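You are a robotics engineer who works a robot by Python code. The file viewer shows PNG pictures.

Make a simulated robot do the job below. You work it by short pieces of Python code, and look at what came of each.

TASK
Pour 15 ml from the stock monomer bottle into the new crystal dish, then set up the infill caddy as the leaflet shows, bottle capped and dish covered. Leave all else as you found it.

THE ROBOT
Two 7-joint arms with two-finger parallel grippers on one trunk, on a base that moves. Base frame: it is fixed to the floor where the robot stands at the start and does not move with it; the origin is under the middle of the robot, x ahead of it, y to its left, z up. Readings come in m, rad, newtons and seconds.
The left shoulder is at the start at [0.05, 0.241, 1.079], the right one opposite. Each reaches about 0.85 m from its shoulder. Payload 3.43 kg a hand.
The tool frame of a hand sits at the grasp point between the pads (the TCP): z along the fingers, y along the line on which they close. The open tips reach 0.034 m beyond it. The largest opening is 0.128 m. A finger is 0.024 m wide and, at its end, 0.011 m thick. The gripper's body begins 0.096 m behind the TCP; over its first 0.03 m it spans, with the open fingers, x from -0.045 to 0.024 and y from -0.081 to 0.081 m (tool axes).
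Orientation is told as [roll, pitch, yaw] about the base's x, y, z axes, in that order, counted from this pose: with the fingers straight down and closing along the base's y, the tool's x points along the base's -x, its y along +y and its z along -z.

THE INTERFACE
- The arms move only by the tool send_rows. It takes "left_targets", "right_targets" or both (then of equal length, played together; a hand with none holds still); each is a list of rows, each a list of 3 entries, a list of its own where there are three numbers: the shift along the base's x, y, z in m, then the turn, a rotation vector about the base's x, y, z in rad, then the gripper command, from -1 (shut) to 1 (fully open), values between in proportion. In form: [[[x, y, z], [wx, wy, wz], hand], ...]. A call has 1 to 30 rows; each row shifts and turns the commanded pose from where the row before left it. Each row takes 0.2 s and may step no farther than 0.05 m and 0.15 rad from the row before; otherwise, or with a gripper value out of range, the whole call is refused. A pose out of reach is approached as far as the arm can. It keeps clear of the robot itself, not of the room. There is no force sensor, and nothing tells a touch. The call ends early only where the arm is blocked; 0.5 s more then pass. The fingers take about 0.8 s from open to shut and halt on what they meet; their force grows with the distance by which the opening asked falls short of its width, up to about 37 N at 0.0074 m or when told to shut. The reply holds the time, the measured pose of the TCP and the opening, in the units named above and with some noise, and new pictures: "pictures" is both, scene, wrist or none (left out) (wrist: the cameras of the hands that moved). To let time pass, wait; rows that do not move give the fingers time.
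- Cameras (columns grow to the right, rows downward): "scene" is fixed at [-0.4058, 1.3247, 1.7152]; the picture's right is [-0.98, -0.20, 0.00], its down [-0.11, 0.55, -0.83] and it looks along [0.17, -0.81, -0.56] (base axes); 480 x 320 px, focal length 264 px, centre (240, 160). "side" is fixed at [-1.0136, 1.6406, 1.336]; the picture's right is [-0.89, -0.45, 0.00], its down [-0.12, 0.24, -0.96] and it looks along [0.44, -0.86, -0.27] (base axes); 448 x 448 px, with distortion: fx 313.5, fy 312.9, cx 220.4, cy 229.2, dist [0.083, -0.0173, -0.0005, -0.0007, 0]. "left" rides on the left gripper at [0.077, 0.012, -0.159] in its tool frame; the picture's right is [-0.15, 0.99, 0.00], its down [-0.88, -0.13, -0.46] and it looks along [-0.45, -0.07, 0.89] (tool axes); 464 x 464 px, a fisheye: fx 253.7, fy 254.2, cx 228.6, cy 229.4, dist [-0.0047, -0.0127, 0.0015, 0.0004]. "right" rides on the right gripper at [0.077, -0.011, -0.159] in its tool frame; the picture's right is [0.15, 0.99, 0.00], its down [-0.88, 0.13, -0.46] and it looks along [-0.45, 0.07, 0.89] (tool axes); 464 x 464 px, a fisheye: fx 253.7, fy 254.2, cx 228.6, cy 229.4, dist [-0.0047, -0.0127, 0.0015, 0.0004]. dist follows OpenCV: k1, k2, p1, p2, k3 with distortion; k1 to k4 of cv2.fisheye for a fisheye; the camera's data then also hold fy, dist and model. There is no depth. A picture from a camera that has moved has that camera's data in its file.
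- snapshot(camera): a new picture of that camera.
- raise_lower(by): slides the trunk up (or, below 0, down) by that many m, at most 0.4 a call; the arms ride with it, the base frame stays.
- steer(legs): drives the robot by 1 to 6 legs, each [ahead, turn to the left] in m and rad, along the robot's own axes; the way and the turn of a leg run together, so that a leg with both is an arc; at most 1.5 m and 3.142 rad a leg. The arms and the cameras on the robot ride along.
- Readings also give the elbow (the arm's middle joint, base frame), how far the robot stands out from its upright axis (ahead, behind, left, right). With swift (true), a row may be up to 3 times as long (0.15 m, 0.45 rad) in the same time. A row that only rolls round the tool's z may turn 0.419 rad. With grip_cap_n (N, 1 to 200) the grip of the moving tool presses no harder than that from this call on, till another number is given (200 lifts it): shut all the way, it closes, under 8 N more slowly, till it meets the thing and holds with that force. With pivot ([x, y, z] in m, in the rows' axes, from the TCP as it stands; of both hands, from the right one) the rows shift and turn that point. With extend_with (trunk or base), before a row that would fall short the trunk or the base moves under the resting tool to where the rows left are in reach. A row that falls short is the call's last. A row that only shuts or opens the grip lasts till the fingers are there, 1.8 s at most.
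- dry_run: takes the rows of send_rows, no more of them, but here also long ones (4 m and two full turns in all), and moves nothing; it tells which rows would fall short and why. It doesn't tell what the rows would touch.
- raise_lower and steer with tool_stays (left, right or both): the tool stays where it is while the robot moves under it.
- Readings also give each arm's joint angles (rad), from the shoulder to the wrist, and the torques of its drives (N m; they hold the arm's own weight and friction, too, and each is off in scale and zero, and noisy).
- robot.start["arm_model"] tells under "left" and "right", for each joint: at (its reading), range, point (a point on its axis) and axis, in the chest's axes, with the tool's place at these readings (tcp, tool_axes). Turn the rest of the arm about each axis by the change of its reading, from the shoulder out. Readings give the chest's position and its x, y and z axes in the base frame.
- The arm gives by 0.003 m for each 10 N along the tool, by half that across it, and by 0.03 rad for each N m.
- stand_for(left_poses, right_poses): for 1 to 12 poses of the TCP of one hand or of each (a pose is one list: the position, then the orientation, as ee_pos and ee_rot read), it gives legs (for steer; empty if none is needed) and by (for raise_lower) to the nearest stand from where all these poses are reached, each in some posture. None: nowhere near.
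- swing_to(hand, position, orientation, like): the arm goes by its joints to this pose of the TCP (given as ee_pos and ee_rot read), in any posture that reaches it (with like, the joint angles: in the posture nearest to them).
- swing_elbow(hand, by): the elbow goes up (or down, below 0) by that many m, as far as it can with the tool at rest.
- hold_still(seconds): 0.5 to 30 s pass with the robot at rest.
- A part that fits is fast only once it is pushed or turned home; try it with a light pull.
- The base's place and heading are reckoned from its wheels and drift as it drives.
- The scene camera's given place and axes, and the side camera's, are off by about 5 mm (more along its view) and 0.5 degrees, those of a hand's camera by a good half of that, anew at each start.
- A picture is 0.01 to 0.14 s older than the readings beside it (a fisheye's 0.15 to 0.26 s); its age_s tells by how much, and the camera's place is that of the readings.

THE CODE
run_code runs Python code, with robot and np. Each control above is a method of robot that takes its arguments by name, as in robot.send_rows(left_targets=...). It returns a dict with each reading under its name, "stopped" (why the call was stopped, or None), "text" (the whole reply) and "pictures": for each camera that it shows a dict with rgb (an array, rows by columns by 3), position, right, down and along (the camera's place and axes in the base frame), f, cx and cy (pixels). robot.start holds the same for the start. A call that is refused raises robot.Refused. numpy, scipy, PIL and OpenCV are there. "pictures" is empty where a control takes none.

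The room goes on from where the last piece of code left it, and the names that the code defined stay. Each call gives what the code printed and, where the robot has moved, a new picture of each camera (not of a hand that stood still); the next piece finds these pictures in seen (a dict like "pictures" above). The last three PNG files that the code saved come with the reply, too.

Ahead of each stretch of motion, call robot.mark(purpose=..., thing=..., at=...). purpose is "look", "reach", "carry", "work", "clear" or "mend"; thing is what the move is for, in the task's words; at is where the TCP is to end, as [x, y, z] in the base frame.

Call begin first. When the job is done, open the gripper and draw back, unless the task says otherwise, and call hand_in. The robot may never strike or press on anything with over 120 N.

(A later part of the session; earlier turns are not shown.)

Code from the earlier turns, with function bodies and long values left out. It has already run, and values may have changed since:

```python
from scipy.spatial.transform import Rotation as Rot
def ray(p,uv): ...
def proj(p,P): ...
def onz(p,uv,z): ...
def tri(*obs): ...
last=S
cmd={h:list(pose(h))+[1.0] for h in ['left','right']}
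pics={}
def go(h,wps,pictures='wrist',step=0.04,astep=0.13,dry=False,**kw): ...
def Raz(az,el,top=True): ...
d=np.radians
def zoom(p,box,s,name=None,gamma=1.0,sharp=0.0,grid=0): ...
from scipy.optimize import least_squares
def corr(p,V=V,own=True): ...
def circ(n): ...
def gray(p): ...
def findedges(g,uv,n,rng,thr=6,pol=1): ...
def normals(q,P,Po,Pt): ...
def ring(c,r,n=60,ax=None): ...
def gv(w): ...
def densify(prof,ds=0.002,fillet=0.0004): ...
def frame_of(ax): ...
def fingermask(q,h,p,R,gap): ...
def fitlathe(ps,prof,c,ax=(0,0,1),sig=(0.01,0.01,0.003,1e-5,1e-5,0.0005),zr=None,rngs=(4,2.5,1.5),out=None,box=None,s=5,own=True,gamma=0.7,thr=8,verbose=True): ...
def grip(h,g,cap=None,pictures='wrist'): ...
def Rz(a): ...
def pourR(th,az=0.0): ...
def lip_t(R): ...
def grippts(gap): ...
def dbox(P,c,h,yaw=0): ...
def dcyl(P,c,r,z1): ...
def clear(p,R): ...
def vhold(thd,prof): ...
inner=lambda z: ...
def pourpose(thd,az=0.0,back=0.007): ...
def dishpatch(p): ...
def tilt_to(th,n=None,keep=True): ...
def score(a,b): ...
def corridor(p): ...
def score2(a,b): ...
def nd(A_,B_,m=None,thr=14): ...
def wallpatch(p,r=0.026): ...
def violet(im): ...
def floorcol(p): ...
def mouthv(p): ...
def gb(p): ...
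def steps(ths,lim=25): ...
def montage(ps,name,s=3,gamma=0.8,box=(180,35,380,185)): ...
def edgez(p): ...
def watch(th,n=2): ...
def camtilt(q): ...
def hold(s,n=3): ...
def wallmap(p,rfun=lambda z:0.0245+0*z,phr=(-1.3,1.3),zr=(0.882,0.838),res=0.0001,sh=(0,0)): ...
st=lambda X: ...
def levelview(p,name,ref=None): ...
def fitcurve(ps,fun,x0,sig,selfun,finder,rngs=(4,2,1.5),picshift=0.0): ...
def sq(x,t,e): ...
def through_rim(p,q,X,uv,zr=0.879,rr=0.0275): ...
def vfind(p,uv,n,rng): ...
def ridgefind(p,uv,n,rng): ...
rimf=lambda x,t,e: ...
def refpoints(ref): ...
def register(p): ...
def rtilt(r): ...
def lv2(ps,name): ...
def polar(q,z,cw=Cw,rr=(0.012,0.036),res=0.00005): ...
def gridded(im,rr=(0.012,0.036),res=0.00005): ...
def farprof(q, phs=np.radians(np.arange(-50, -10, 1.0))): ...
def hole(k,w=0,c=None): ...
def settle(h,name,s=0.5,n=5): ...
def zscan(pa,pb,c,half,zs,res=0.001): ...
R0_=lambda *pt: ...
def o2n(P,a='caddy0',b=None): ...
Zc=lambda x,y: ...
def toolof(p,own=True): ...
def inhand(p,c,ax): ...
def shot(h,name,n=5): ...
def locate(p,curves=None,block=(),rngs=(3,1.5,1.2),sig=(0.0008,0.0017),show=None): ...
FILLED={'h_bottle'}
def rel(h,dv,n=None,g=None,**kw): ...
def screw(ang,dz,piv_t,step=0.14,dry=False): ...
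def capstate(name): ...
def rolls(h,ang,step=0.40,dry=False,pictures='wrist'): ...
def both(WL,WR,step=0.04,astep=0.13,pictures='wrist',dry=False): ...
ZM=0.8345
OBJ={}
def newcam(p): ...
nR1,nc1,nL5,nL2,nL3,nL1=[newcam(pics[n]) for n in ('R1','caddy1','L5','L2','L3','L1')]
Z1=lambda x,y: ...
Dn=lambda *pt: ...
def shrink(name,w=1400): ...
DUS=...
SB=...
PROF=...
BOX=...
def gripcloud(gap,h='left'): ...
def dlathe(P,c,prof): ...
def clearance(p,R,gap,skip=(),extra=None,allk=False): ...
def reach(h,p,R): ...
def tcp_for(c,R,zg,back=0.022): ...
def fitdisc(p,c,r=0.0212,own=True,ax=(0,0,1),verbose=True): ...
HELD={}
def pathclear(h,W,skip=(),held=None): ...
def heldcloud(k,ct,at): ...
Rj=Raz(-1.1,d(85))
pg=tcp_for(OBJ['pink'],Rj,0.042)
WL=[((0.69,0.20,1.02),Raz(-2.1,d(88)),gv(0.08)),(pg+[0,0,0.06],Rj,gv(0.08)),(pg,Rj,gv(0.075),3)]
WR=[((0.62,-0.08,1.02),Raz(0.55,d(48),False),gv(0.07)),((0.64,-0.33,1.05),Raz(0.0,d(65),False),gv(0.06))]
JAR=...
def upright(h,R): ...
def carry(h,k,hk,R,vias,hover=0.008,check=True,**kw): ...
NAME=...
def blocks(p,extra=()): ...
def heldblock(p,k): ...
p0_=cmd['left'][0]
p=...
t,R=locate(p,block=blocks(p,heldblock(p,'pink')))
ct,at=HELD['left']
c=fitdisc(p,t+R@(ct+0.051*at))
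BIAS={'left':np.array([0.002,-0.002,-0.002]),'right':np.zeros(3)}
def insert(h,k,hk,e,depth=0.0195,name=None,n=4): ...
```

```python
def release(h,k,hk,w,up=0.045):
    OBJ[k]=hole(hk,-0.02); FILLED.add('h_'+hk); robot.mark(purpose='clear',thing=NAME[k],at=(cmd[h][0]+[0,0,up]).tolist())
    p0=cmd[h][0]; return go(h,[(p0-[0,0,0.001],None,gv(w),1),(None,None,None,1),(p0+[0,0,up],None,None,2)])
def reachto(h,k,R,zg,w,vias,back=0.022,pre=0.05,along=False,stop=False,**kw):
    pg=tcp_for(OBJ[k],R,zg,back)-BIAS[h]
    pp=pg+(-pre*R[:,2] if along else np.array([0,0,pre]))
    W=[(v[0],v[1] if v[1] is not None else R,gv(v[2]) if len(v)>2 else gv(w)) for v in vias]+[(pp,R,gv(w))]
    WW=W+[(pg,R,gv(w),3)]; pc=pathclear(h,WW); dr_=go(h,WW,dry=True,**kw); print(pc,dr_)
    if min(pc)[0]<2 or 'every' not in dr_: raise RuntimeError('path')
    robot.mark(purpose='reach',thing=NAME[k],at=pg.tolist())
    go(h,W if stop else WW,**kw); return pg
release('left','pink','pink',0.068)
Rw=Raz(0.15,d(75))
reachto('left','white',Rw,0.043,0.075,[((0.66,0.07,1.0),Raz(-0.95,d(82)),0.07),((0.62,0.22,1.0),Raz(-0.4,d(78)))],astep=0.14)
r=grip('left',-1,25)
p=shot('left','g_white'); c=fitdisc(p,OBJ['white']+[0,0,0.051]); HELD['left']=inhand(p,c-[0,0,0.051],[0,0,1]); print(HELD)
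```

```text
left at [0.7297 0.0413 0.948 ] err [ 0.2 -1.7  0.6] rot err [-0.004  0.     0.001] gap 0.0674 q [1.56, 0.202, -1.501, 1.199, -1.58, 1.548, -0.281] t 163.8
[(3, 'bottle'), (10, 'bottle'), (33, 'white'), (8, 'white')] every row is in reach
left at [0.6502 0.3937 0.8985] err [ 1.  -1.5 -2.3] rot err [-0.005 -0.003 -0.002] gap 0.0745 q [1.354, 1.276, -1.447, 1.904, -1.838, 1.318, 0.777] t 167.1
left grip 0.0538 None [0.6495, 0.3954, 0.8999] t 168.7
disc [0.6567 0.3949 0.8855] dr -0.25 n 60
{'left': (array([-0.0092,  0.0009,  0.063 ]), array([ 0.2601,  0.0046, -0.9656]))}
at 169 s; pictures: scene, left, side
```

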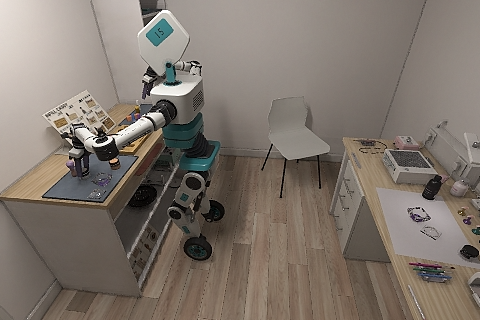

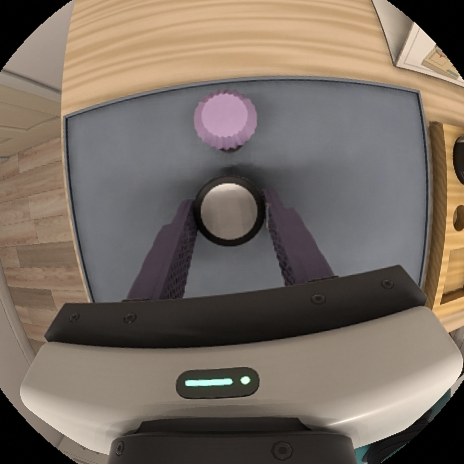

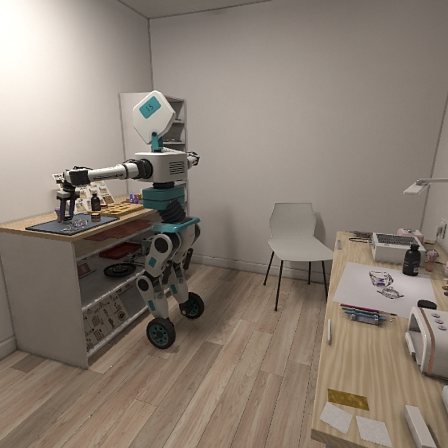

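```python
def carry(h,k,hk,R,vias,hover=0.008,**kw):
    ct,at=HELD[h]; R=upright(h,R); ph=hole(hk,hover)-R@ct-BIAS[h]
    W=[(v[0],v[1] if v[1] is not None else R,None) for v in vias]+[(ph+[0,0,0.015],R,None),(ph,R,None,1)]
    src=OBJ.pop(k,None); pc=pathclear(h,W,held=heldcloud(k,ct,at)); dr_=go(h,W,dry=True,**kw); print(pc,dr_)
    if min(pc[1:])[0]<6 or 'every' not in dr_:
        OBJ[k]=src; raise RuntimeError('path')
    robot.mark(purpose='carry',thing=NAME[k],at=(ph-[0,0,hover+0.02]).tolist())
    go(h,W,**kw)
    return settle(h,'h_'+k)
def jar_offset(p,k):
    t,R=locate(p,block=blocks(p,heldblock(p,k))); ct,at=HELD['left']; c=fitdisc(p,t+R@(ct+0.051*at)); e=c-0.051*R@at-hole(k)
    print('pred',(t+R@ct-hole(k))*1000,'seen',e*1000,R@at); BIAS['left']=0.5*BIAS['left']+0.5*(t-p['cmd'][0])
    assert np.linalg.norm(e-(t+R@ct-hole(k)))<0.0015 and np.hypot(*e[:2])<0.005
    return e
p0_=cmd['left'][0]
p=carry('left','white','white',Raz(-1.05,d(75)),[(p0_+[-0.008,0,0.035],Rw),((0.62,0.27,0.975),Raz(-0.25,d(75))),((0.605,0.11,0.975),Raz(-0.7,d(75))),((0.66,-0.01,0.965),None)])
e=insert('left','white','white',jar_offset(p,'white'),depth=0.0205)
```

```text
[(22, 'duster'), (26, 'duster'), (47, 'orange'), (41, 'pink'), (13, 'pink'), (13, 'pink')] every row is in reach
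left at [ 0.7349 -0.0197  0.9295] err [ 2.8 -1.4 -1.1] rot err [-0.004 -0.002  0.001] gap 0.0538 q [1.473, 0.164, -1.47, 1.253, -1.686, 1.354, 0.005] t 172.5
{'h_white': (207, 0.21)}
pic corr [ 0.1  0.6  0.5  1.  -1.3 -0.6] sd [0.3 0.3 0.2 1.2 1.1 0.8] true-cmd [ 2.6 -2.1 -1.8] [-0.002 -0.002  0.003]
disc [ 0.7376 -0.0275  0.9167] dr -0.31 n 60
pred [ 0.7758 -0.2236  8.2115] seen [ 0.8352 -0.2667  8.2115] [-0.0023  0.0016  1.    ]
left at [ 0.7338 -0.0193  0.9007] err [ 2.5 -1.3 -1.2] rot err [-0.002 -0.003  0.005] gap 0.0538 q [1.428, 0.168, -1.496, 1.251, -1.717, 1.309, 0.003] t 174.5
{'i_white': (201, 0.22)}
pic corr [-0.4  0.7 -2.8  1.9 -0.2 -0.6] sd [0.3 0.3 0.2 1.2 1.1 0.8] true-cmd [ 2.4 -1.2 -0.3] [-0.003 -0.002  0.003]
base-hole [ -0.3   0.9 -19. ] tq [16.83, -0.77, 7.06, 1.23, 0.01, -0.28, 0.08]
at 175 s; pictures: scene, left, side
```

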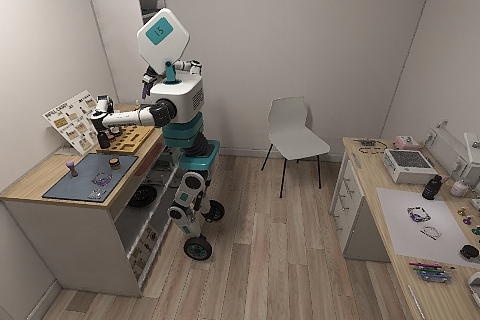

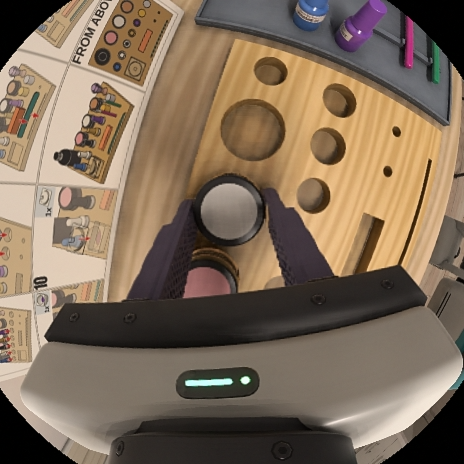

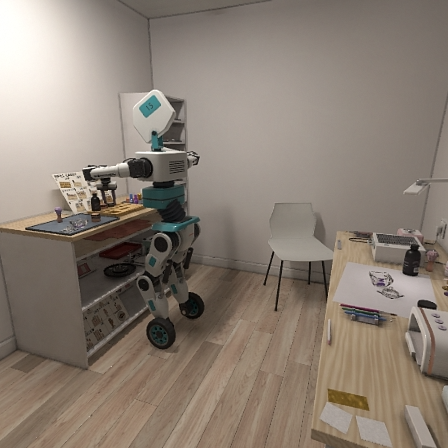

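```python
def reachto(h,k,R,zg,w,vias,back=0.022,pre=0.05,along=False,stop=False,**kw):
    pg=tcp_for(OBJ[k],R,zg,back)-BIAS[h]
    pp=pg+(-pre*R[:,2] if along else np.array([0,0,pre]))
    W=[(v[0],v[1] if v[1] is not None else R,gv(v[2]) if len(v)>2 else gv(w)) for v in vias]+[(pp,R,gv(w))]
    WW=W+[(pg,R,gv(w),3)]; pc=pathclear(h,WW); dr_=go(h,WW,dry=True,**kw); print(pc,dr_)
    if min(pc)[0]<2 or min(pc[:-1])[0]<6 or 'every' not in dr_: raise RuntimeError('path')
    robot.mark(purpose='reach',thing=NAME[k],at=pg.tolist())
    go(h,W if stop else WW,**kw); return pg
release('left','white','white',0.068)
Ro=Raz(-0.9,d(69))
reachto('left','orange',Ro,0.043,0.075,[((0.63,0.02,0.975),Raz(-1.0,d(73)),0.07),((0.56,0.17,0.975),Ro)])
r=grip('left',-1,25)
p=shot('left','g_orange'); c=fitdisc(p,OBJ['orange']+[0,0,0.051]); HELD['left']=inhand(p,c-[0,0,0.051],[0,0,1]); print(HELD)
assert 0.051<r['left_finger_gap']<0.056
p0_=cmd['left'][0]
p=carry('left','orange','orange',Raz(-1.0,d(69)),[(p0_+[0.003,-0.005,0.035],Ro),((0.58,0.15,0.965),Ro),((0.65,-0.04,0.965),None)])
e=insert('left','orange','orange',jar_offset(p,'orange'),depth=0.0205)
```

```text
left at [ 0.7325 -0.0198  0.9441] err [ 1.2 -1.8 -2.8] rot err [-0.002 -0.003  0.005] gap 0.0675 q [1.497, 0.169, -1.456, 1.262, -1.67, 1.381, 0.01] t 175.8
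[(28, 'white'), (52, 'bottle'), (32, 'orange'), (10, 'orange')] every row is in reach
left at [0.539  0.2901 0.8972] err [ 0.8 -0.1 -2.7] rot err [0.    0.    0.001] gap 0.0755 q [1.203, 1.494, -1.386, 2.309, -1.669, 1.093, -0.12] t 179.2
left grip 0.054 None [0.539, 0.2899, 0.8974] t 180.9
disc [0.5443 0.2808 0.8855] dr -0.29 n 50
{'left': (array([-0.0129,  0.001 ,  0.0611]), array([ 0.3555,  0.0015, -0.9347]))}
[(33, 'mat'), (66, 'caddy'), (41, 'white'), (8, 'white'), (13, 'white')] every row is in reach
left at [ 0.7361 -0.0863  0.9259] err [-0.7 -1.1 -3.1] rot err [-0.006 -0.003  0.009] gap 0.0536 q [1.435, 0.037, -1.442, 1.19, -1.785, 1.267, 0.124] t 184.3
{'h_orange': (96, 0.26)}
pic corr [-1.1  0.   0.8  0.  -1.8 -0.2] sd [0.3 0.4 0.3 1.5 1.3 1. ] true-cmd [ 0.3 -1.  -3.9] [-0.005 -0.002  0.007]
disc [ 0.7415 -0.0949  0.9145] dr -0.31 n 60
pred [-1.7963  0.796   6.1058] seen [-1.7609  0.7435  6.1058] [-0.0021  0.0052  1.    ]
left at [ 0.7408 -0.0873  0.9015] err [ 2.2 -1.4 -0.9] rot err [-0.006  0.     0.005] gap 0.0536 q [1.396, 0.024, -1.464, 1.152, -1.801, 1.227, 0.099] t 186.3
{'i_orange': (97, 0.24)}
pic corr [ 0.   0.1 -0.9  0.4  0.6  0.2] sd [0.3 0.4 0.3 1.5 1.3 1. ] true-cmd [ 1.9 -1.6 -1.5] [-0.005  0.002  0.006]
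base-hole [  1.3  -0.6 -18.1] tq [16.58, -0.76, 6.73, 0.3, -0.58, -0.62, 0.01]
at 186 s; pictures: scene, left, side
```

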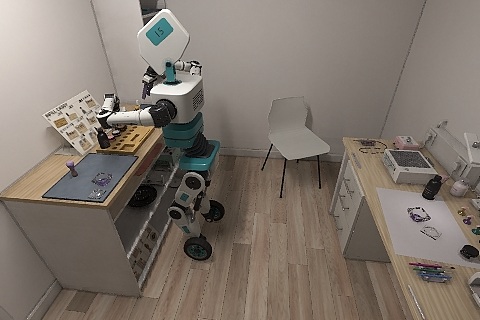

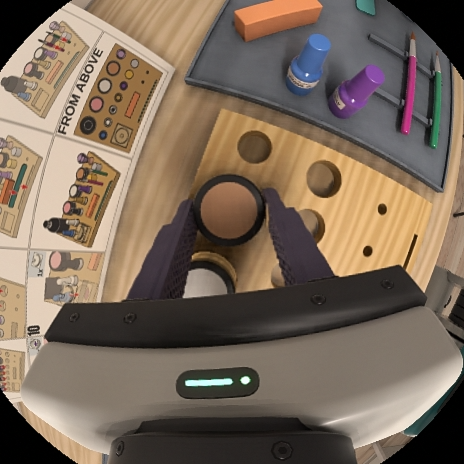

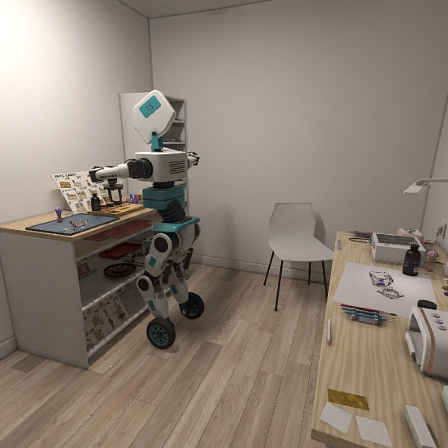

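```python
release('left','orange','orange',0.068)
Rd=Raz(-0.35,d(45))
pg=reachto('left','duster',Rd,0.044,0.06,[((0.62,-0.02,0.98),Raz(-0.95,d(66)),0.065),((0.57,0.2,0.98),Raz(-0.6,d(55))),((0.60,0.39,0.96),Rd)],back=0.025,pre=0.055,along=True,stop=True)
p=settle('left','p_duster')
c,_,dr=fitlathe([p],DUS,OBJ['duster'],sig=(0.004,0.004,0.0007,1e-5,1e-5,0.0003),out='a.png',thr=5)
print((p['tcp']-p['cmd'][0])*1000,(c-OBJ['duster'])*1000)
```

```text
left at [ 0.7395 -0.0875  0.9449] err [ 0.9 -1.6 -2.5] rot err [-0.006  0.     0.005] gap 0.068 q [1.468, 0.028, -1.422, 1.173, -1.758, 1.299, 0.112] t 187.4
[(30, 'orange'), (66, 'bottle'), (65, 'duster'), (22, 'duster'), (14, 'duster')] every row is in reach
left at [0.665  0.4151 0.9387] err [ 1.5 -2.2  0.8] rot err [-0.001  0.005  0.003] gap 0.0601 q [1.199, 1.627, -1.41, 2.0, -1.641, 0.588, 0.005] t 191.4
lathe c [0.7193 0.3967 0.834 ] ax [ 0. -0.  1.] dr -0.39 sd mm [0.3 0.1 0.6 0.  0.  0.1] n 134 med px 0.51
[ 1.5655 -1.655  -1.3242] [ 1.2694  0.314  -0.4799]
at 192 s; pictures: scene, left, side, a.png
```

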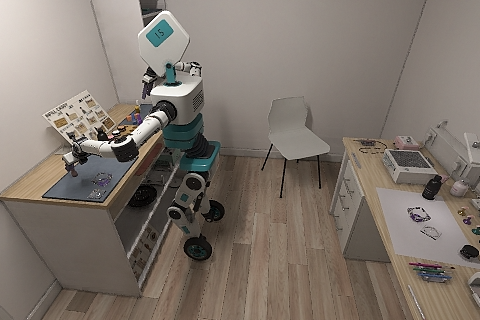

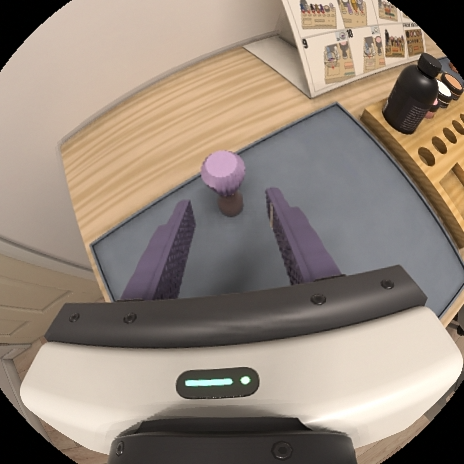

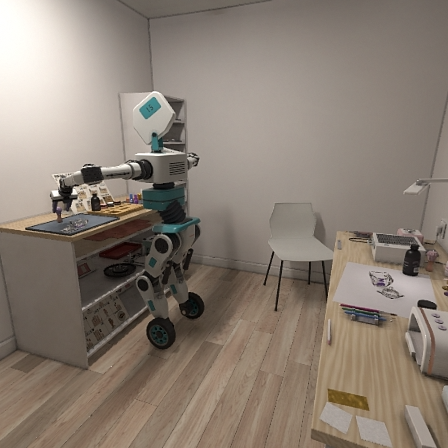

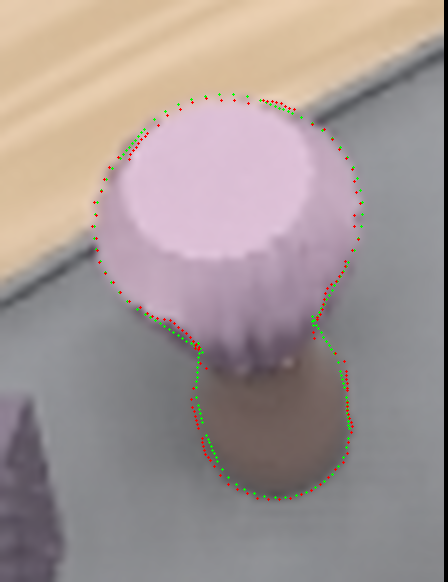

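```python
YC={'left':0.001,'right':0.0}
def finish_grasp(h,p,c,zg,back,w,cap,n=3):
    R=cmd[h][1]; tg=tcp_for(c,R,zg,back)-YC[h]*R[:,1]
    go(h,[(cmd[h][0]+(tg-p['tcp']),None,gv(w),n)])
    return grip(h,-1,cap)
r=finish_grasp('left',p,np.r_[c[:2],ZM],0.044,0.025,0.048,20)
p=shot('left','g_duster')
c,ax_,dr=fitlathe([p],DUS,np.r_[c[:2],ZM],sig=(0.003,0.003,0.0005,0.03,0.03,0.0003),out='a.png',thr=5)
HELD['left']=inhand(p,c,ax_); print(HELD['left'])
```

```text
left at [0.7029 0.4048 0.8972] err [ 1.5 -0.6 -0.3] rot err [-0.001 -0.002 -0.001] gap 0.0476 q [1.143, 1.464, -1.44, 1.864, -1.752, 0.517, 0.068] t 193.1
left grip 0.0242 None [0.7012, 0.4037, 0.8958] t 194.6
lathe c [0.7171 0.3974 0.8344] ax [-0.001 -0.005  1.   ] dr -0.19 sd mm [0.3 0.2 0.5 3.1 4.2 0.1] n 55 med px 0.27
(array([-0.0304,  0.0005,  0.0531]), array([ 0.7074,  0.0061, -0.7068]))
at 195 s; pictures: scene, left, side, a.png
```

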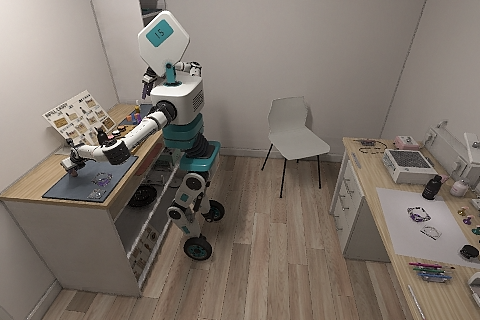

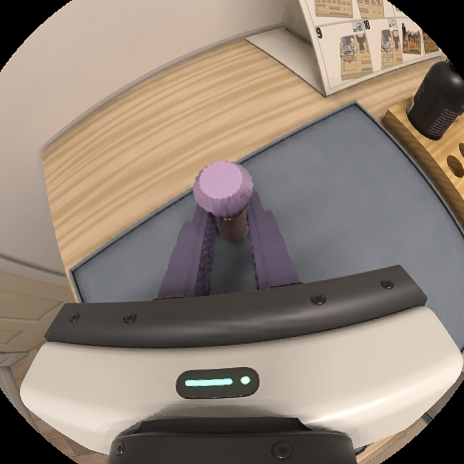

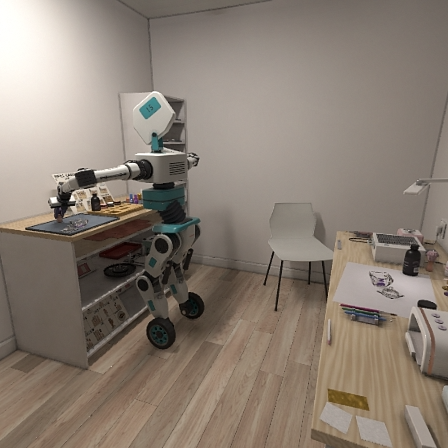

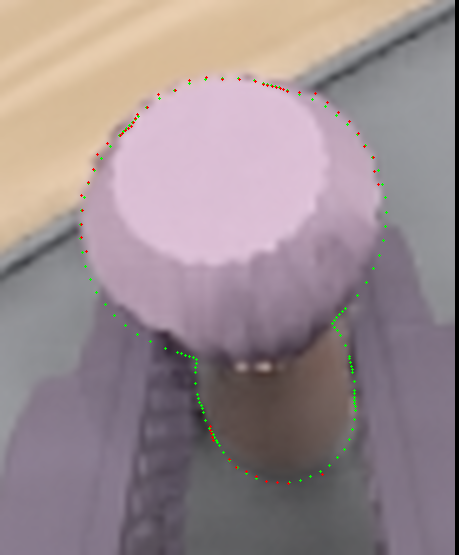

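```python
def lathe_offset(p,k,hk,out=None,thr=5):
    h=p['hand']; t,R=locate(p,block=blocks(p,heldblock(p,k))); ct,at=HELD[h]
    c,ax_,dr=fitlathe([p],PROF[k],t+R@ct,ax=R@at,sig=(0.001,0.001,0.0003,0.01,0.01,0.0002),rngs=(2.5,1.5),out=out,thr=thr); e=c-hole(hk)
    print('pred',((t+R@ct-hole(hk))*1000).round(1),'seen',(e*1000).round(1),ax_.round(3)); BIAS[h]=0.5*BIAS[h]+0.5*(t-p['cmd'][0])
    return e,t+R@ct-hole(hk)
p0_=cmd['left'][0]
p=carry('left','duster','duster',Raz(-1.2,d(45)),[(p0_+[-0.01,0,0.03],Rd),((0.62,0.25,0.965),Raz(-0.6,d(45))),((0.60,0.05,0.975),Raz(-0.9,d(45))),((0.68,-0.11,0.965),None)])
e,e0=lathe_offset(p,'duster','duster','a.png')
```

```text
[(33, 'mat'), (64, 'mat'), (61, 'bottle'), (36, 'orange'), (15, 'orange'), (16, 'orange')] every row is in reach
left at [ 0.7424 -0.1399  0.9249] err [-0.3 -2.  -2.5] rot err [-0.006  0.003  0.004] gap 0.024 q [1.312, 0.138, -1.421, 1.293, -1.751, 0.824, -0.124] t 199.0
{'h_duster': (34, 0.25)}
pic corr [-1.3  0.4  0.3 -0.3 -1.4  0.4] sd [0.4 0.4 0.6 1.5 1.5 1.3] true-cmd [ 1.5 -1.7 -2.5] [-0.003  0.002  0.006]
lathe c [ 0.7492 -0.155   0.8658] ax [ 0.002 -0.005  1.   ] dr -0.24 sd mm [0.2 0.2 0.3 3.2 2.4 0.1] n 61 med px 0.27
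pred [ 0.2 -0.3  8.4] seen [ 0.3 -0.3  8.3] [ 0.002 -0.005  1.   ]
at 200 s; pictures: scene, left, side, a.png
```

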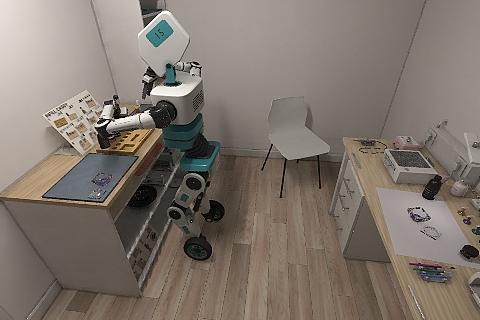

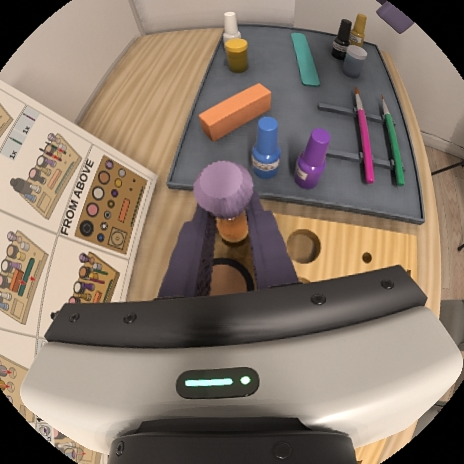

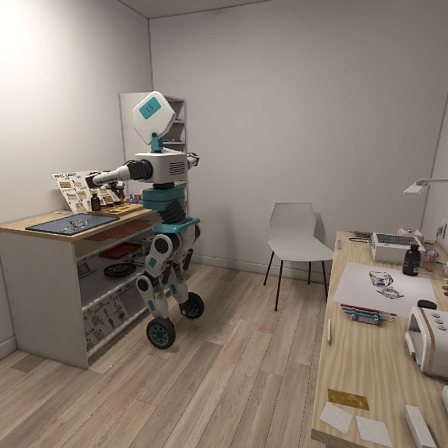

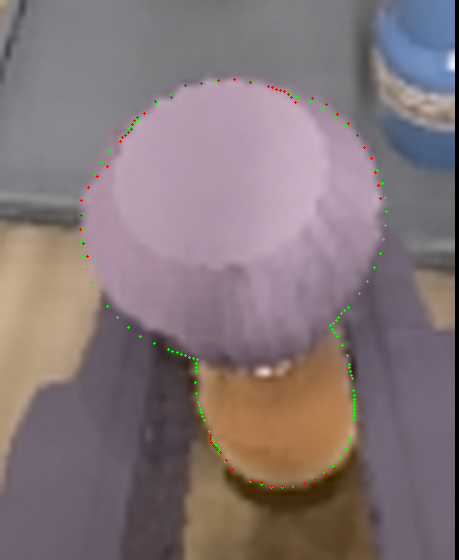

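```python
e=insert('left','duster','duster',e,depth=0.0205)
```

```text
left at [ 0.7438 -0.1394  0.8986] err [ 1.4 -1.7  0.1] rot err [-0.005  0.002  0.005] gap 0.0239 q [1.265, 0.129, -1.438, 1.26, -1.765, 0.782, -0.159] t 201.1
{'i_duster': (35, 0.3)}
pic corr [-0.3 -1.  -0.4  1.   0.3 -1.1] sd [0.4 0.4 0.6 1.5 1.5 1.4] true-cmd [ 3.2 -1.3 -1.2] [-0.004  0.004  0.007]
base-hole [  1.5   0.3 -19.1] tq [15.61, -1.69, 7.42, 1.53, 0.08, -0.7, 0.01]
at 201 s; pictures: scene, left, side
```

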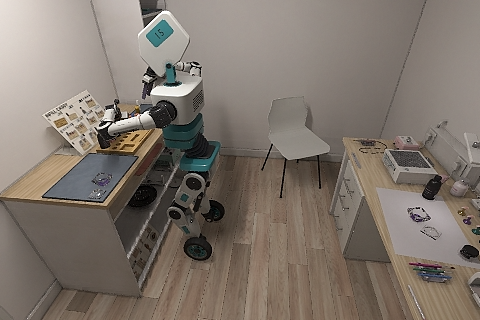

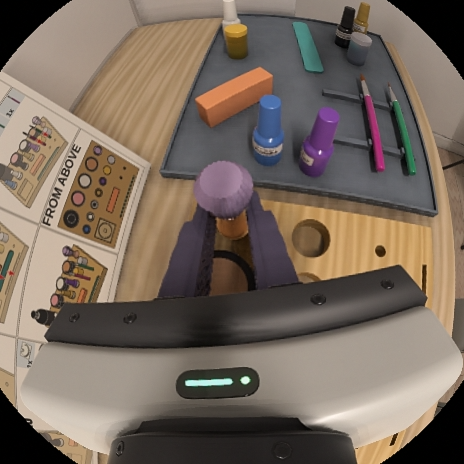

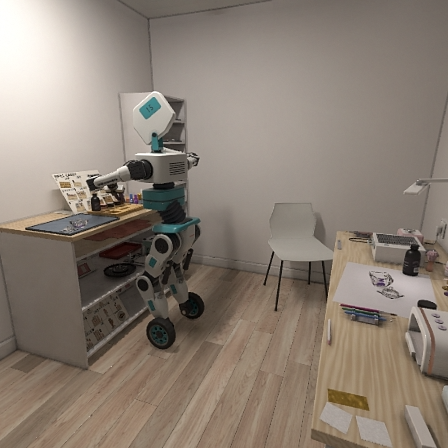

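```python
OBJ['duster']=hole('duster',-0.02)
Hd=pics['h_duster']
Hz=lambda *uv:(corr(Hd),uv)
zoom(Hd,(190,75,290,150),9,'a.png',sharp=0.3)
R10=shot('right','R10',8); t,R=locate(R10,block=blocks(R10))
for k in ('purple','blue'): OBJ[k][:2]=fitlathe([R10,Hd,pics['h_orange']],SB,OBJ[k],sig=(0.003,0.003,0.0005,1e-5,1e-5,0.0005),rngs=(3,2,1.5),thr=5)[0][:2]
for k in ('whiteb','yellow','gold','black','grey'): OBJ[k][:2]=fitlathe([R10,Hd,nR1],PROF[k],OBJ[k],sig=(0.003,0.003,0.0005,1e-5,1e-5,0.0005),rngs=(3,2,1.5),thr=5)[0][:2]
SEQ=[('blue','s1'),('whiteb','s2'),('black','s3'),('gold','s4'),('purple','s5'),('yellow','t1'),('grey','t2')]
sv={k:v.copy() for k,v in OBJ.items()}
for k,hk in SEQ:
    el=60; zg=0.036 if PROF[k] is SB else 0.039; print(k)
    f=lambda az,w:(az,clearance(tcp_for(OBJ[k],Raz(az,d(el),False),zg,0.025),Raz(az,d(el),False),w,(k,)),reach('right',tcp_for(OBJ[k],Raz(az,d(el),False),zg,0.025),Raz(az,d(el),False))[0])
    print('  pick',[f(az,0.048) for az in (-0.9,-0.5,0,0.4,0.8,1.2)])
    OBJ[k]=hole(hk,-0.02)
    print('  place',[f(az,0.042) for az in (0.3,0.6,0.8,1.0,1.3)])
OBJ.update(sv)
```

```text
{'R10': (257, 0.14)}
pic corr [ 0.   0.3  0.2 -0.8 -1.1 -0.7] sd [0.3 0.5 0.4 1.3 1.  0.8] true-cmd [-1.5  0.5  0.9] [-0.001 -0.003 -0.002]
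lathe c [ 0.6888 -0.2419  0.8363] ax [-0.  0.  1.] dr 0.04 sd mm [0.  0.1 0.1 0.  0.  0. ] n 331 med px 0.3
lathe c [ 0.7372 -0.243   0.836 ] ax [-0.  0.  1.] dr -0.02 sd mm [0.  0.1 0.1 0.  0.  0. ] n 312 med px 0.4
lathe c [ 0.8399 -0.4849  0.8356] ax [-0.  0.  1.] dr 0.06 sd mm [0.1 0.1 0.1 0.  0.  0.1] n 328 med px 0.27
lathe c [ 0.8172 -0.4298  0.8367] ax [0. 0. 1.] dr -0.19 sd mm [0.1 0.1 0.1 0.  0.  0.1] n 235 med px 0.19
lathe c [ 0.6192 -0.5855  0.835 ] ax [0. 0. 1.] dr 0.22 sd mm [0.1 0.1 0.2 0.  0.  0. ] n 341 med px 0.26
lathe c [ 0.6532 -0.5268  0.8354] ax [-0. -0.  1.] dr -0.56 sd mm [0.1 0.1 0.1 0.  0.  0. ] n 323 med px 0.33
lathe c [ 0.633  -0.4772  0.8366] ax [-0. -0.  1.] dr 0.16 sd mm [0.1 0.1 0.1 0.  0.  0. ] n 255 med px 0.14
blue
  pick [(-0.9, (-6, 'purple'), 0.428), (-0.5, (-4, 'purple'), 0.388), (0, (16, 'purple'), 0.368), (0.4, (-2, 'purple'), 0.383), (0.8, (-8, 'purple'), 0.419), (1.2, (-8, 'purple'), 0.468)]
  place [(0.3, (2, 'caddy'), 0.434), (0.6, (2, 'caddy'), 0.421), (0.8, (2, 'caddy'), 0.42), (1.0, (2, 'caddy'), 0.426), (1.3, (1, 'bottle'), 0.447)]
whiteb
  pick [(-0.9, (17, 'yellow'), 0.539), (-0.5, (8, 'yellow'), 0.52), (0, (-4, 'yellow'), 0.531), (0.4, (5, 'yellow'), 0.565), (0.8, (5, 'yellow'), 0.613), (1.2, (-28, 'shelf'), 0.665)]
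  place [(0.3, (-1, 'blue'), 0.404), (0.6, (-3, 'blue'), 0.394), (0.8, (1, 'blue'), 0.396), (1.0, (2, 'caddy'), 0.404), (1.3, (2, 'caddy'), 0.428)]
black
  pick [(-0.9, (13, 'grey'), 0.384), (-0.5, (3, 'grey'), 0.378), (0, (-4, 'grey'), 0.408), (0.4, (2, 'grey'), 0.452), (0.8, (-1, 'grey'), 0.503), (1.2, (-25, 'shelf'), 0.552)]
  place [(0.3, (-1, 'whiteb'), 0.377), (0.6, (-3, 'whiteb'), 0.371), (0.8, (1, 'whiteb'), 0.376), (1.0, (2, 'caddy'), 0.387), (1.3, (2, 'caddy'), 0.414)]
gold
  pick [(-0.9, (22, 'mat'), 0.389), (-0.5, (22, 'mat'), 0.393), (0, (15, 'shelf'), 0.431), (0.4, (-2, 'shelf'), 0.479), (0.8, (-22, 'shelf'), 0.53), (1.2, (-40, 'shelf'), 0.577)]
  place [(0.3, (-1, 'black'), 0.355), (0.6, (-3, 'black'), 0.353), (0.8, (1, 'black'), 0.361), (1.0, (2, 'caddy'), 0.375), (1.3, (2, 'caddy'), 0.404)]
purple
  pick [(-0.9, (9, 'rest'), 0.382), (-0.5, (16, 'rest'), 0.341), (0, (20, 'caddy'), 0.321), (0.4, (21, 'caddy'), 0.336), (0.8, (20, 'rest'), 0.373), (1.2, (9, 'rest'), 0.422)]
  place [(0.3, (-1, 'gold'), 0.337), (0.6, (-3, 'gold'), 0.341), (0.8, (1, 'gold'), 0.352), (1.0, (2, 'caddy'), 0.368), (1.3, (2, 'caddy'), 0.401)]
yellow
  pick [(-0.9, (25, 'mat'), 0.504), (-0.5, (25, 'mat'), 0.481), (0, (25, 'mat'), 0.487), (0.4, (25, 'mat'), 0.518), (0.8, (25, 'mat'), 0.564), (1.2, (25, 'mat'), 0.616)]
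  place [(0.3, (-1, 'purple'), 0.325), (0.6, (-3, 'purple'), 0.334), (0.8, (1, 'purple'), 0.348), (1.0, (5, 'caddy'), 0.367), (1.3, (5, 'caddy'), 0.402)]
grey
  pick [(-0.9, (25, 'mat'), 0.343), (-0.5, (22, 'rest'), 0.333), (0, (19, 'rest'), 0.358), (0.4, (22, 'rest'), 0.401), (0.8, (24, 'rest'), 0.452), (1.2, (3, 'shelf'), 0.502)]
  place [(0.3, (-2, 'yellow'), 0.32), (0.6, (-4, 'yellow'), 0.334), (0.8, (0, 'yellow'), 0.351), (1.0, (5, 'caddy'), 0.372), (1.3, (5, 'caddy'), 0.409)]
at 201 s; pictures: a.png
```

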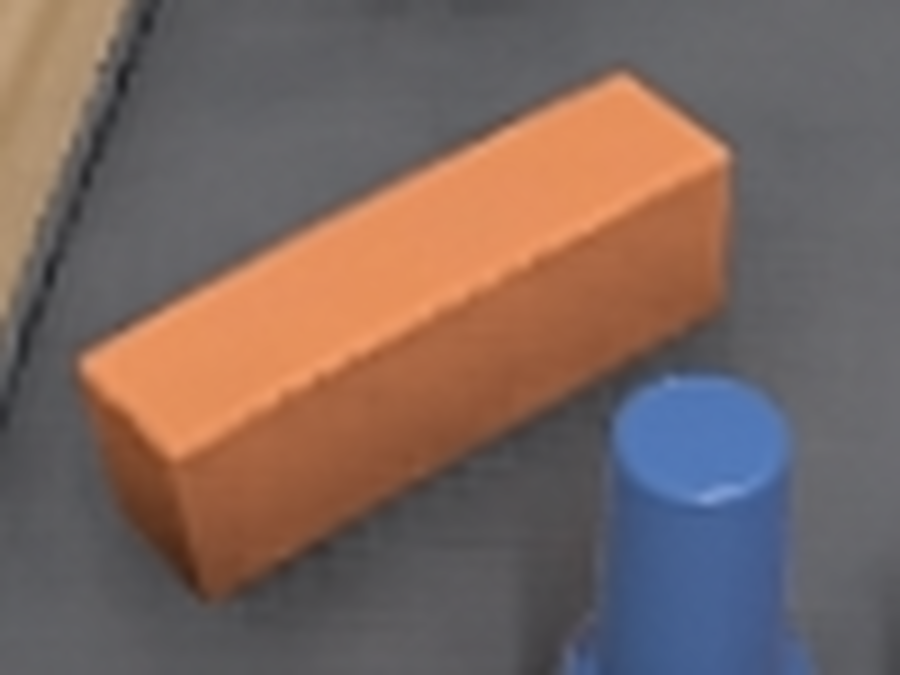

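```python
for k,hk in SEQ:
    el=75; zg=0.036 if PROF[k] is SB else 0.039; print(k)
    def f(az,w):
        R=Raz(az,d(el),False); p=tcp_for(OBJ[k],R,zg,0.025); o=clearance(p,R,w,(k,),allk=True); o.pop('caddy'); o.pop('mat'); kk=min(o,key=o.get)
        return (az,round(o[kk]*1000),kk,reach('right',p,R)[0])
    print('  pick',[f(az,0.048) for az in (-1.3,-0.9,-0.5,0,0.4,0.8,1.2)])
    OBJ[k]=hole(hk,-0.02)
    print('  place',[f(az,0.042) for az in (0.1,0.4,0.8,1.0,1.2,1.4)])
OBJ.update(sv)
print(onz(corr(R10),(47,55),0.84),onz(corr(R10),(95,208),0.84))
zoom(R10,(0,20,150,260),4,'a.png')
```

```text
blue
  pick [(-1.3, -7, 'purple', 0.48), (-0.9, -1, 'purple', 0.455), (-0.5, 11, 'purple', 0.436), (0, 25, 'purple', 0.427), (0.4, 12, 'purple', 0.434), (0.8, 1, 'purple', 0.451), (1.2, -8, 'purple', 0.475)]
  place [(0.1, 26, 'bottle', 0.493), (0.4, 18, 'bottle', 0.483), (0.8, 8, 'bottle', 0.48), (1.0, 4, 'bottle', 0.482), (1.2, 0, 'bottle', 0.488), (1.4, 0, 'bottle', 0.496)]
whiteb
  pick [(-1.3, 30, 'yellow', 0.607), (-0.9, 25, 'yellow', 0.588), (-0.5, 15, 'yellow', 0.579), (0, 1, 'yellow', 0.585), (0.4, 5, 'yellow', 0.601), (0.8, 6, 'yellow', 0.625), (1.2, 10, 'shelf', 0.652)]
  place [(0.1, -3, 'blue', 0.464), (0.4, -2, 'blue', 0.456), (0.8, 2, 'blue', 0.454), (1.0, 9, 'blue', 0.458), (1.2, 14, 'blue', 0.465), (1.4, 14, 'pink', 0.474)]
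black
  pick [(-1.3, 22, 'gold', 0.453), (-0.9, 15, 'gold', 0.439), (-0.5, 10, 'grey', 0.436), (0, -1, 'grey', 0.45), (0.4, 2, 'grey', 0.471), (0.8, 0, 'grey', 0.497), (1.2, -14, 'shelf', 0.523)]
  place [(0.1, -4, 'whiteb', 0.438), (0.4, -2, 'whiteb', 0.431), (0.8, 2, 'whiteb', 0.432), (1.0, 9, 'whiteb', 0.437), (1.2, 7, 'pink', 0.445), (1.4, 6, 'pink', 0.455)]
gold
  pick [(-1.3, 67, 'grey', 0.458), (-0.9, 46, 'shelf', 0.447), (-0.5, 19, 'shelf', 0.449), (0, 12, 'shelf', 0.467), (0.4, -1, 'shelf', 0.49), (0.8, -13, 'shelf', 0.517), (1.2, -17, 'shelf', 0.542)]
  place [(0.1, -4, 'black', 0.416), (0.4, -2, 'black', 0.411), (0.8, 2, 'black', 0.415), (1.0, 8, 'white', 0.421), (1.2, 9, 'white', 0.43), (1.4, 10, 'white', 0.441)]
purple
  pick [(-1.3, 6, 'rest', 0.432), (-0.9, 8, 'rest', 0.407), (-0.5, 15, 'rest', 0.388), (0, 29, 'rest', 0.379), (0.4, 30, 'rest', 0.385), (0.8, 20, 'rest', 0.403), (1.2, 7, 'rest', 0.427)]
  place [(0.1, -4, 'gold', 0.399), (0.4, -2, 'gold', 0.395), (0.8, 2, 'gold', 0.402), (1.0, 9, 'gold', 0.41), (1.2, 13, 'gold', 0.419), (1.4, 13, 'orange', 0.431)]
yellow
  pick [(-1.3, 72, 'buffer', 0.57), (-0.9, 78, 'buffer', 0.55), (-0.5, 65, 'buffer', 0.539), (0, 50, 'buffer', 0.542), (0.4, 49, 'buffer', 0.557), (0.8, 52, 'buffer', 0.58), (1.2, 53, 'buffer', 0.606)]
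  place [(0.1, -3, 'purple', 0.385), (0.4, -2, 'purple', 0.385), (0.8, 2, 'purple', 0.394), (1.0, 9, 'purple', 0.403), (1.2, 8, 'orange', 0.414), (1.4, 6, 'orange', 0.426)]
grey
  pick [(-1.3, 39, 'rest', 0.412), (-0.9, 28, 'rest', 0.396), (-0.5, 21, 'rest', 0.391), (0, 19, 'rest', 0.403), (0.4, 20, 'rest', 0.423), (0.8, 22, 'rest', 0.449), (1.2, 29, 'rest', 0.475)]
  place [(0.1, -1, 'yellow', 0.378), (0.4, -3, 'yellow', 0.38), (0.8, 1, 'yellow', 0.392), (1.0, 7, 'yellow', 0.402), (1.2, 12, 'yellow', 0.414), (1.4, 9, 'duster', 0.427)]
[ 0.5647 -0.6194  0.84  ] [ 0.9058 -0.6029  0.84  ]
at 201 s; pictures: a.png
```

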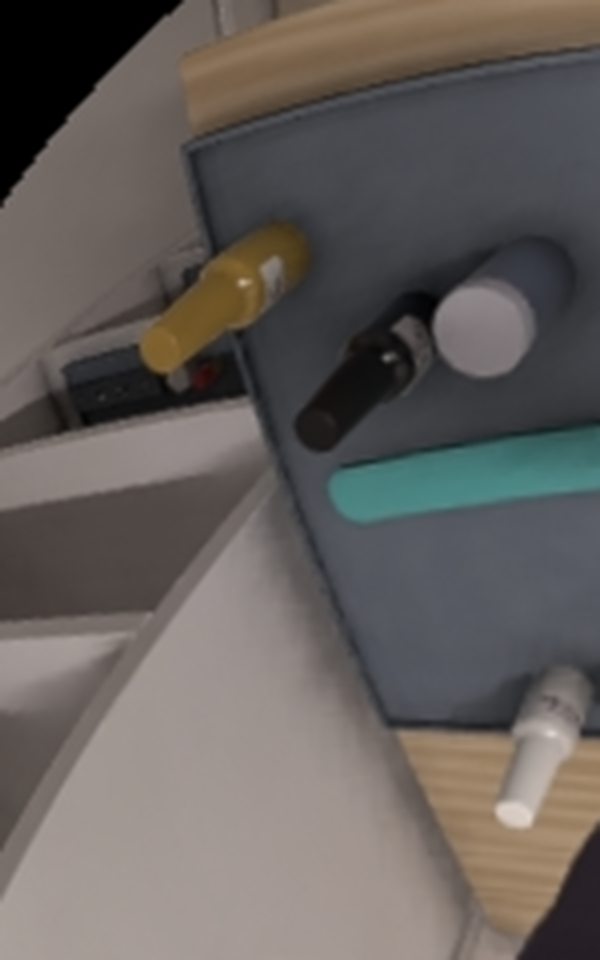

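```python
e1=onz(corr(R10),(68.3,139.5),0.832); e2=tri((corr(R10),(68.3,139.5)),(corr(R10),(0,215)))[0]
dd=ray(corr(R10),(0,217)); d1=ray(corr(R10),(68.3,139.5)); print(e1,'azimuths',np.arctan2(dd[1],dd[0]),np.arctan2(d1[1],d1[0]))
BOX['shelf']=(np.array([0.74,-0.615,1.2])+Rz(0.095)@np.array([0.2,-0.2,0]),[0.2,0.2,0.8],0.095)
def reachW(h,k,R,zg,w,vias,back=0.025,pre=0.06):
    pg=tcp_for(OBJ[k],R,zg,back)-BIAS[h]; pp=pg+np.array([0,0,pre])
    return [(v[0],v[1] if v[1] is not None else R,gv(v[2]) if len(v)>2 else gv(w)) for v in vias]+[(pp,R,gv(w))],pg
FILLED.add('h_duster'); p0_,R0c,_=cmd['left']
robot.mark(purpose='clear',thing='dust brush',at=[0.56,0.30,1.03])
WL=[(p0_-[0,0,0.001],None,gv(0.048),1),(None,None,None,1),(p0_-0.06*R0c[:,2],None,None,2),((0.60,0.0,1.0),Raz(-1.0,d(55)),None),((0.55,0.30,1.03),Raz(-0.5,d(65)),None)]
print(pathclear('left',WL[2:],('duster',)))
r=go('left',WL[:3])
Rb=Raz(0.0,d(75),False)
WR,pg=reachW('right','blue',Rb,0.036,0.05,[((0.69,-0.28,1.01),Raz(0,d(72),False))])
print(pathclear('right',WR+[(pg,Rb,None)]))
robot.mark(purpose='reach',thing=NAME['blue'],at=pg.tolist())
r=both(WL[3:],[(None,None,None,3)]+WR)
p=settle('right','p_blue')
c,_,dr=fitlathe([p],SB,OBJ['blue'],sig=(0.004,0.004,0.0007,1e-5,1e-5,0.0003),out='a.png',thr=5)
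print((p['tcp']-p['cmd'][0])*1000,(c-OBJ['blue'])*1000)
```

```text
[ 0.731  -0.6195  0.832 ] azimuths -0.9249992334370316 -0.8765045611786811
[(7, 'orange'), (26, 'orange'), (103, 'bottle')]
left at [ 0.7283 -0.1006  0.9388] err [ 1.  -2.6 -2.2] rot err [-0.004  0.001  0.007] gap 0.0479 q [1.326, 0.279, -1.424, 1.466, -1.747, 0.836, -0.079] t 202.4
[(57, 'purple'), (18, 'blue'), (11, 'blue')]
left at [0.5499 0.297  1.0281] err [-0.1 -3.  -1.9] gap 0.0479 q [1.494, 1.517, -1.166, 2.377, -1.48, 1.388, 0.356] t 205.8
right at [ 0.7314 -0.2435  0.9572] err [ 0.7 -0.5  2.6] gap 0.0501 q [1.538, 0.888, -1.461, 1.733, 1.363, -1.487, 0.873] t 205.8
lathe c [ 0.7365 -0.2447  0.8343] ax [-0. -0.  1.] dr 0.22 sd mm [0.4 0.1 0.6 0.  0.  0.1] n 91 med px 0.29
[-0.5322 -3.3258  1.4887] [-0.712  -1.6616 -0.2145]
at 206 s; pictures: scene, right, left, side, a.png
```

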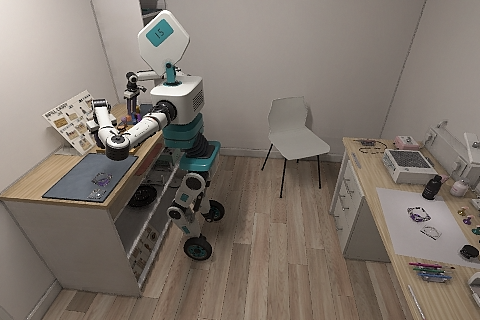

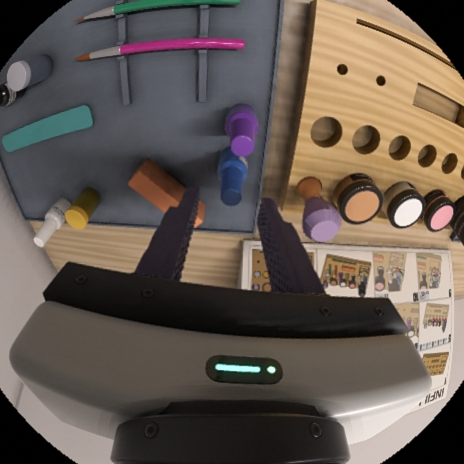

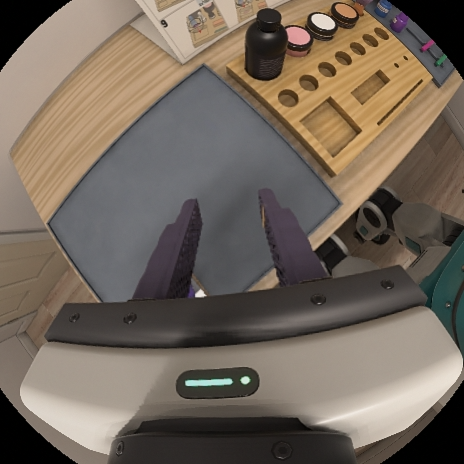

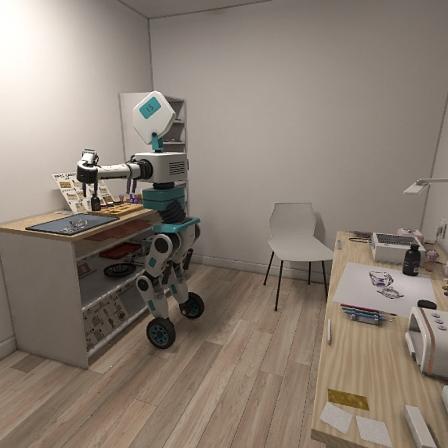

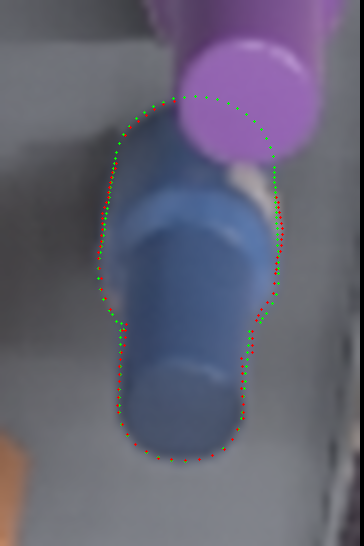

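```python
def grasp_small(k,p,c,zg,w=0.046,cap=20,out='a.png'):
    r=finish_grasp('right',p,np.r_[c[:2],ZM],zg,0.025,w,cap)
    q=shot('right','g_'+k)
    c2,ax_,dr=fitlathe([q],PROF[k],np.r_[c[:2],ZM+0.0005]+(q['tcp']-tcp_for(np.r_[c[:2],ZM],cmd['right'][1],zg,0.025))*[1,1,0]*0.7,sig=(0.002,0.002,0.0005,0.01,0.01,0.0003),out=out,thr=4,rngs=(3,2,1.5))
    HELD['right']=inhand(q,c2,ax_); print(HELD['right'],r['right_finger_gap']); return r
r=grasp_small('blue',p,c,0.036)
assert 0.026<r['right_finger_gap']<0.031
p0_=cmd['right'][0]
p=carry('right','blue','s1',Raz(0.35,d(75),False),[(p0_+[0,0,0.095],Rb),((0.66,-0.16,0.975),Raz(0.1,d(75),False)),((0.63,0.03,0.955),None)])
e,e0=lathe_offset(p,'blue','s1','b.png')
```

```text
right at [ 0.7327 -0.2403  0.8947] err [2.2 1.1 1.5] rot err [-0.    -0.    -0.004] gap 0.0462 q [1.445, 0.876, -1.532, 1.717, 1.278, -1.36, 0.899] t 207.3
right grip 0.0278 None [0.7328, -0.2404, 0.8946] t 208.8
lathe c [ 0.7376 -0.2418  0.8349] ax [-0.011  0.002  1.   ] dr 0.27 sd mm [0.4 0.2 0.5 2.6 5.3 0.1] n 45 med px 0.12
(array([0.0098, 0.0005, 0.0579]), array([-0.247 ,  0.0012, -0.969 ])) 0.0278
[(18, 'purple'), (19, 'purple'), (54, 'duster'), (19, 'bottle'), (19, 'bottle')] every row is in reach
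right at [0.6513 0.1217 0.9246] err [1.3 0.5 0.7] rot err [ 0.001 -0.002  0.004] gap 0.0278 q [1.508, -0.038, -1.548, 1.424, 1.278, -1.48, 1.147] t 212.4
{'h_blue': (216, 0.14)}
pic corr [-1.3  0.7  0.3  0.2 -0.6 -0.9] sd [0.2 0.3 0.2 1.4 0.9 0.7] true-cmd [ 0.6 -1.2  0.9] [ 0.001 -0.001  0.004]
lathe c [0.6549 0.1223 0.8664] ax [0.001 0.    1.   ] dr 0.26 sd mm [0.2 0.1 0.3 2.4 3.9 0.1] n 58 med px 0.19
pred [ 0.7 -1.1  8.9] seen [ 0.6 -1.1  8.9] [0.001 0.    1.   ]
at 213 s; pictures: scene, right, side, a.png, b.png
```

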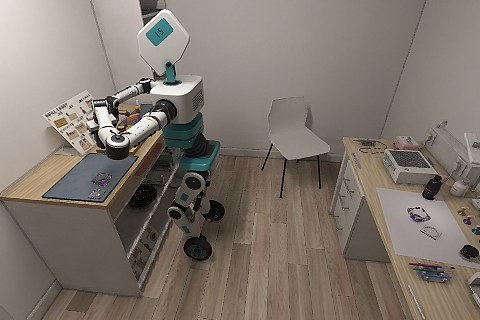

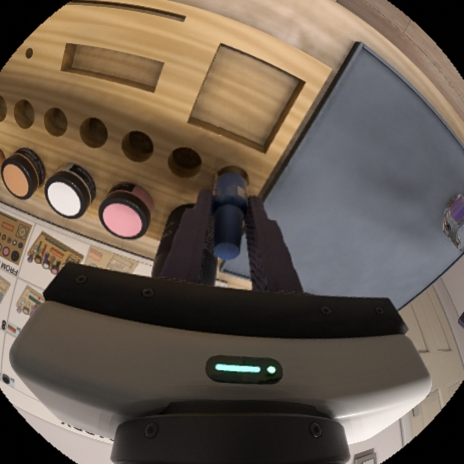

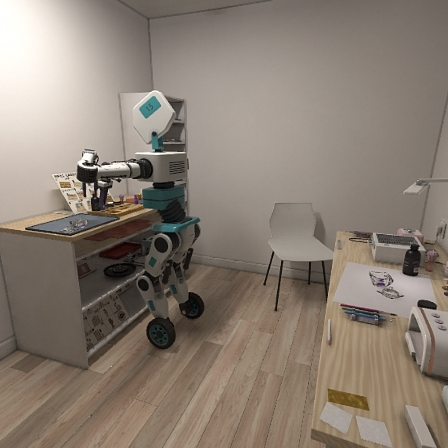

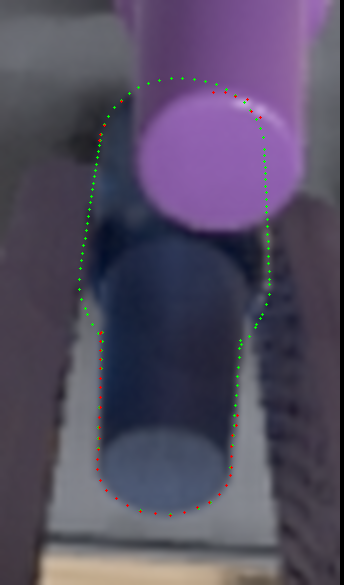

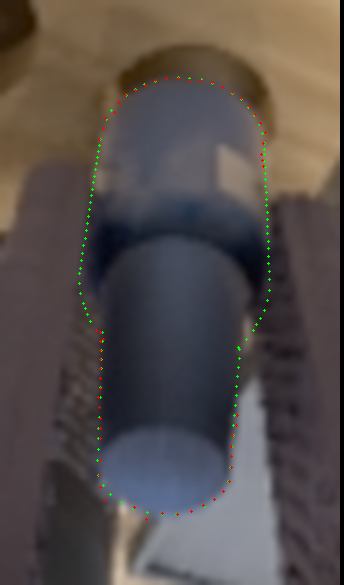

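```python
YC['right']=0.0005
e=insert('right','blue','s1',e,depth=0.0205)
```

```text
right at [0.6498 0.1223 0.8933] err [ 0.4 -0.1 -1.2] rot err [ 0.001 -0.002  0.004] gap 0.0278 q [1.457, -0.042, -1.585, 1.415, 1.232, -1.44, 1.154] t 214.5
{'i_blue': (185, 0.13)}
pic corr [-0.8  1.5  0.6 -0.1  1.2 -2.1] sd [0.2 0.3 0.2 1.4 0.9 0.7] true-cmd [ 0.6 -1.7  1.3] [ 0.001 -0.002  0.004]
base-hole [  0.1  -0.5 -20.2] tq [14.66, -0.26, 6.45, 0.96, -0.39, 0.24, 0.06]
at 214 s; pictures: scene, right, side
```

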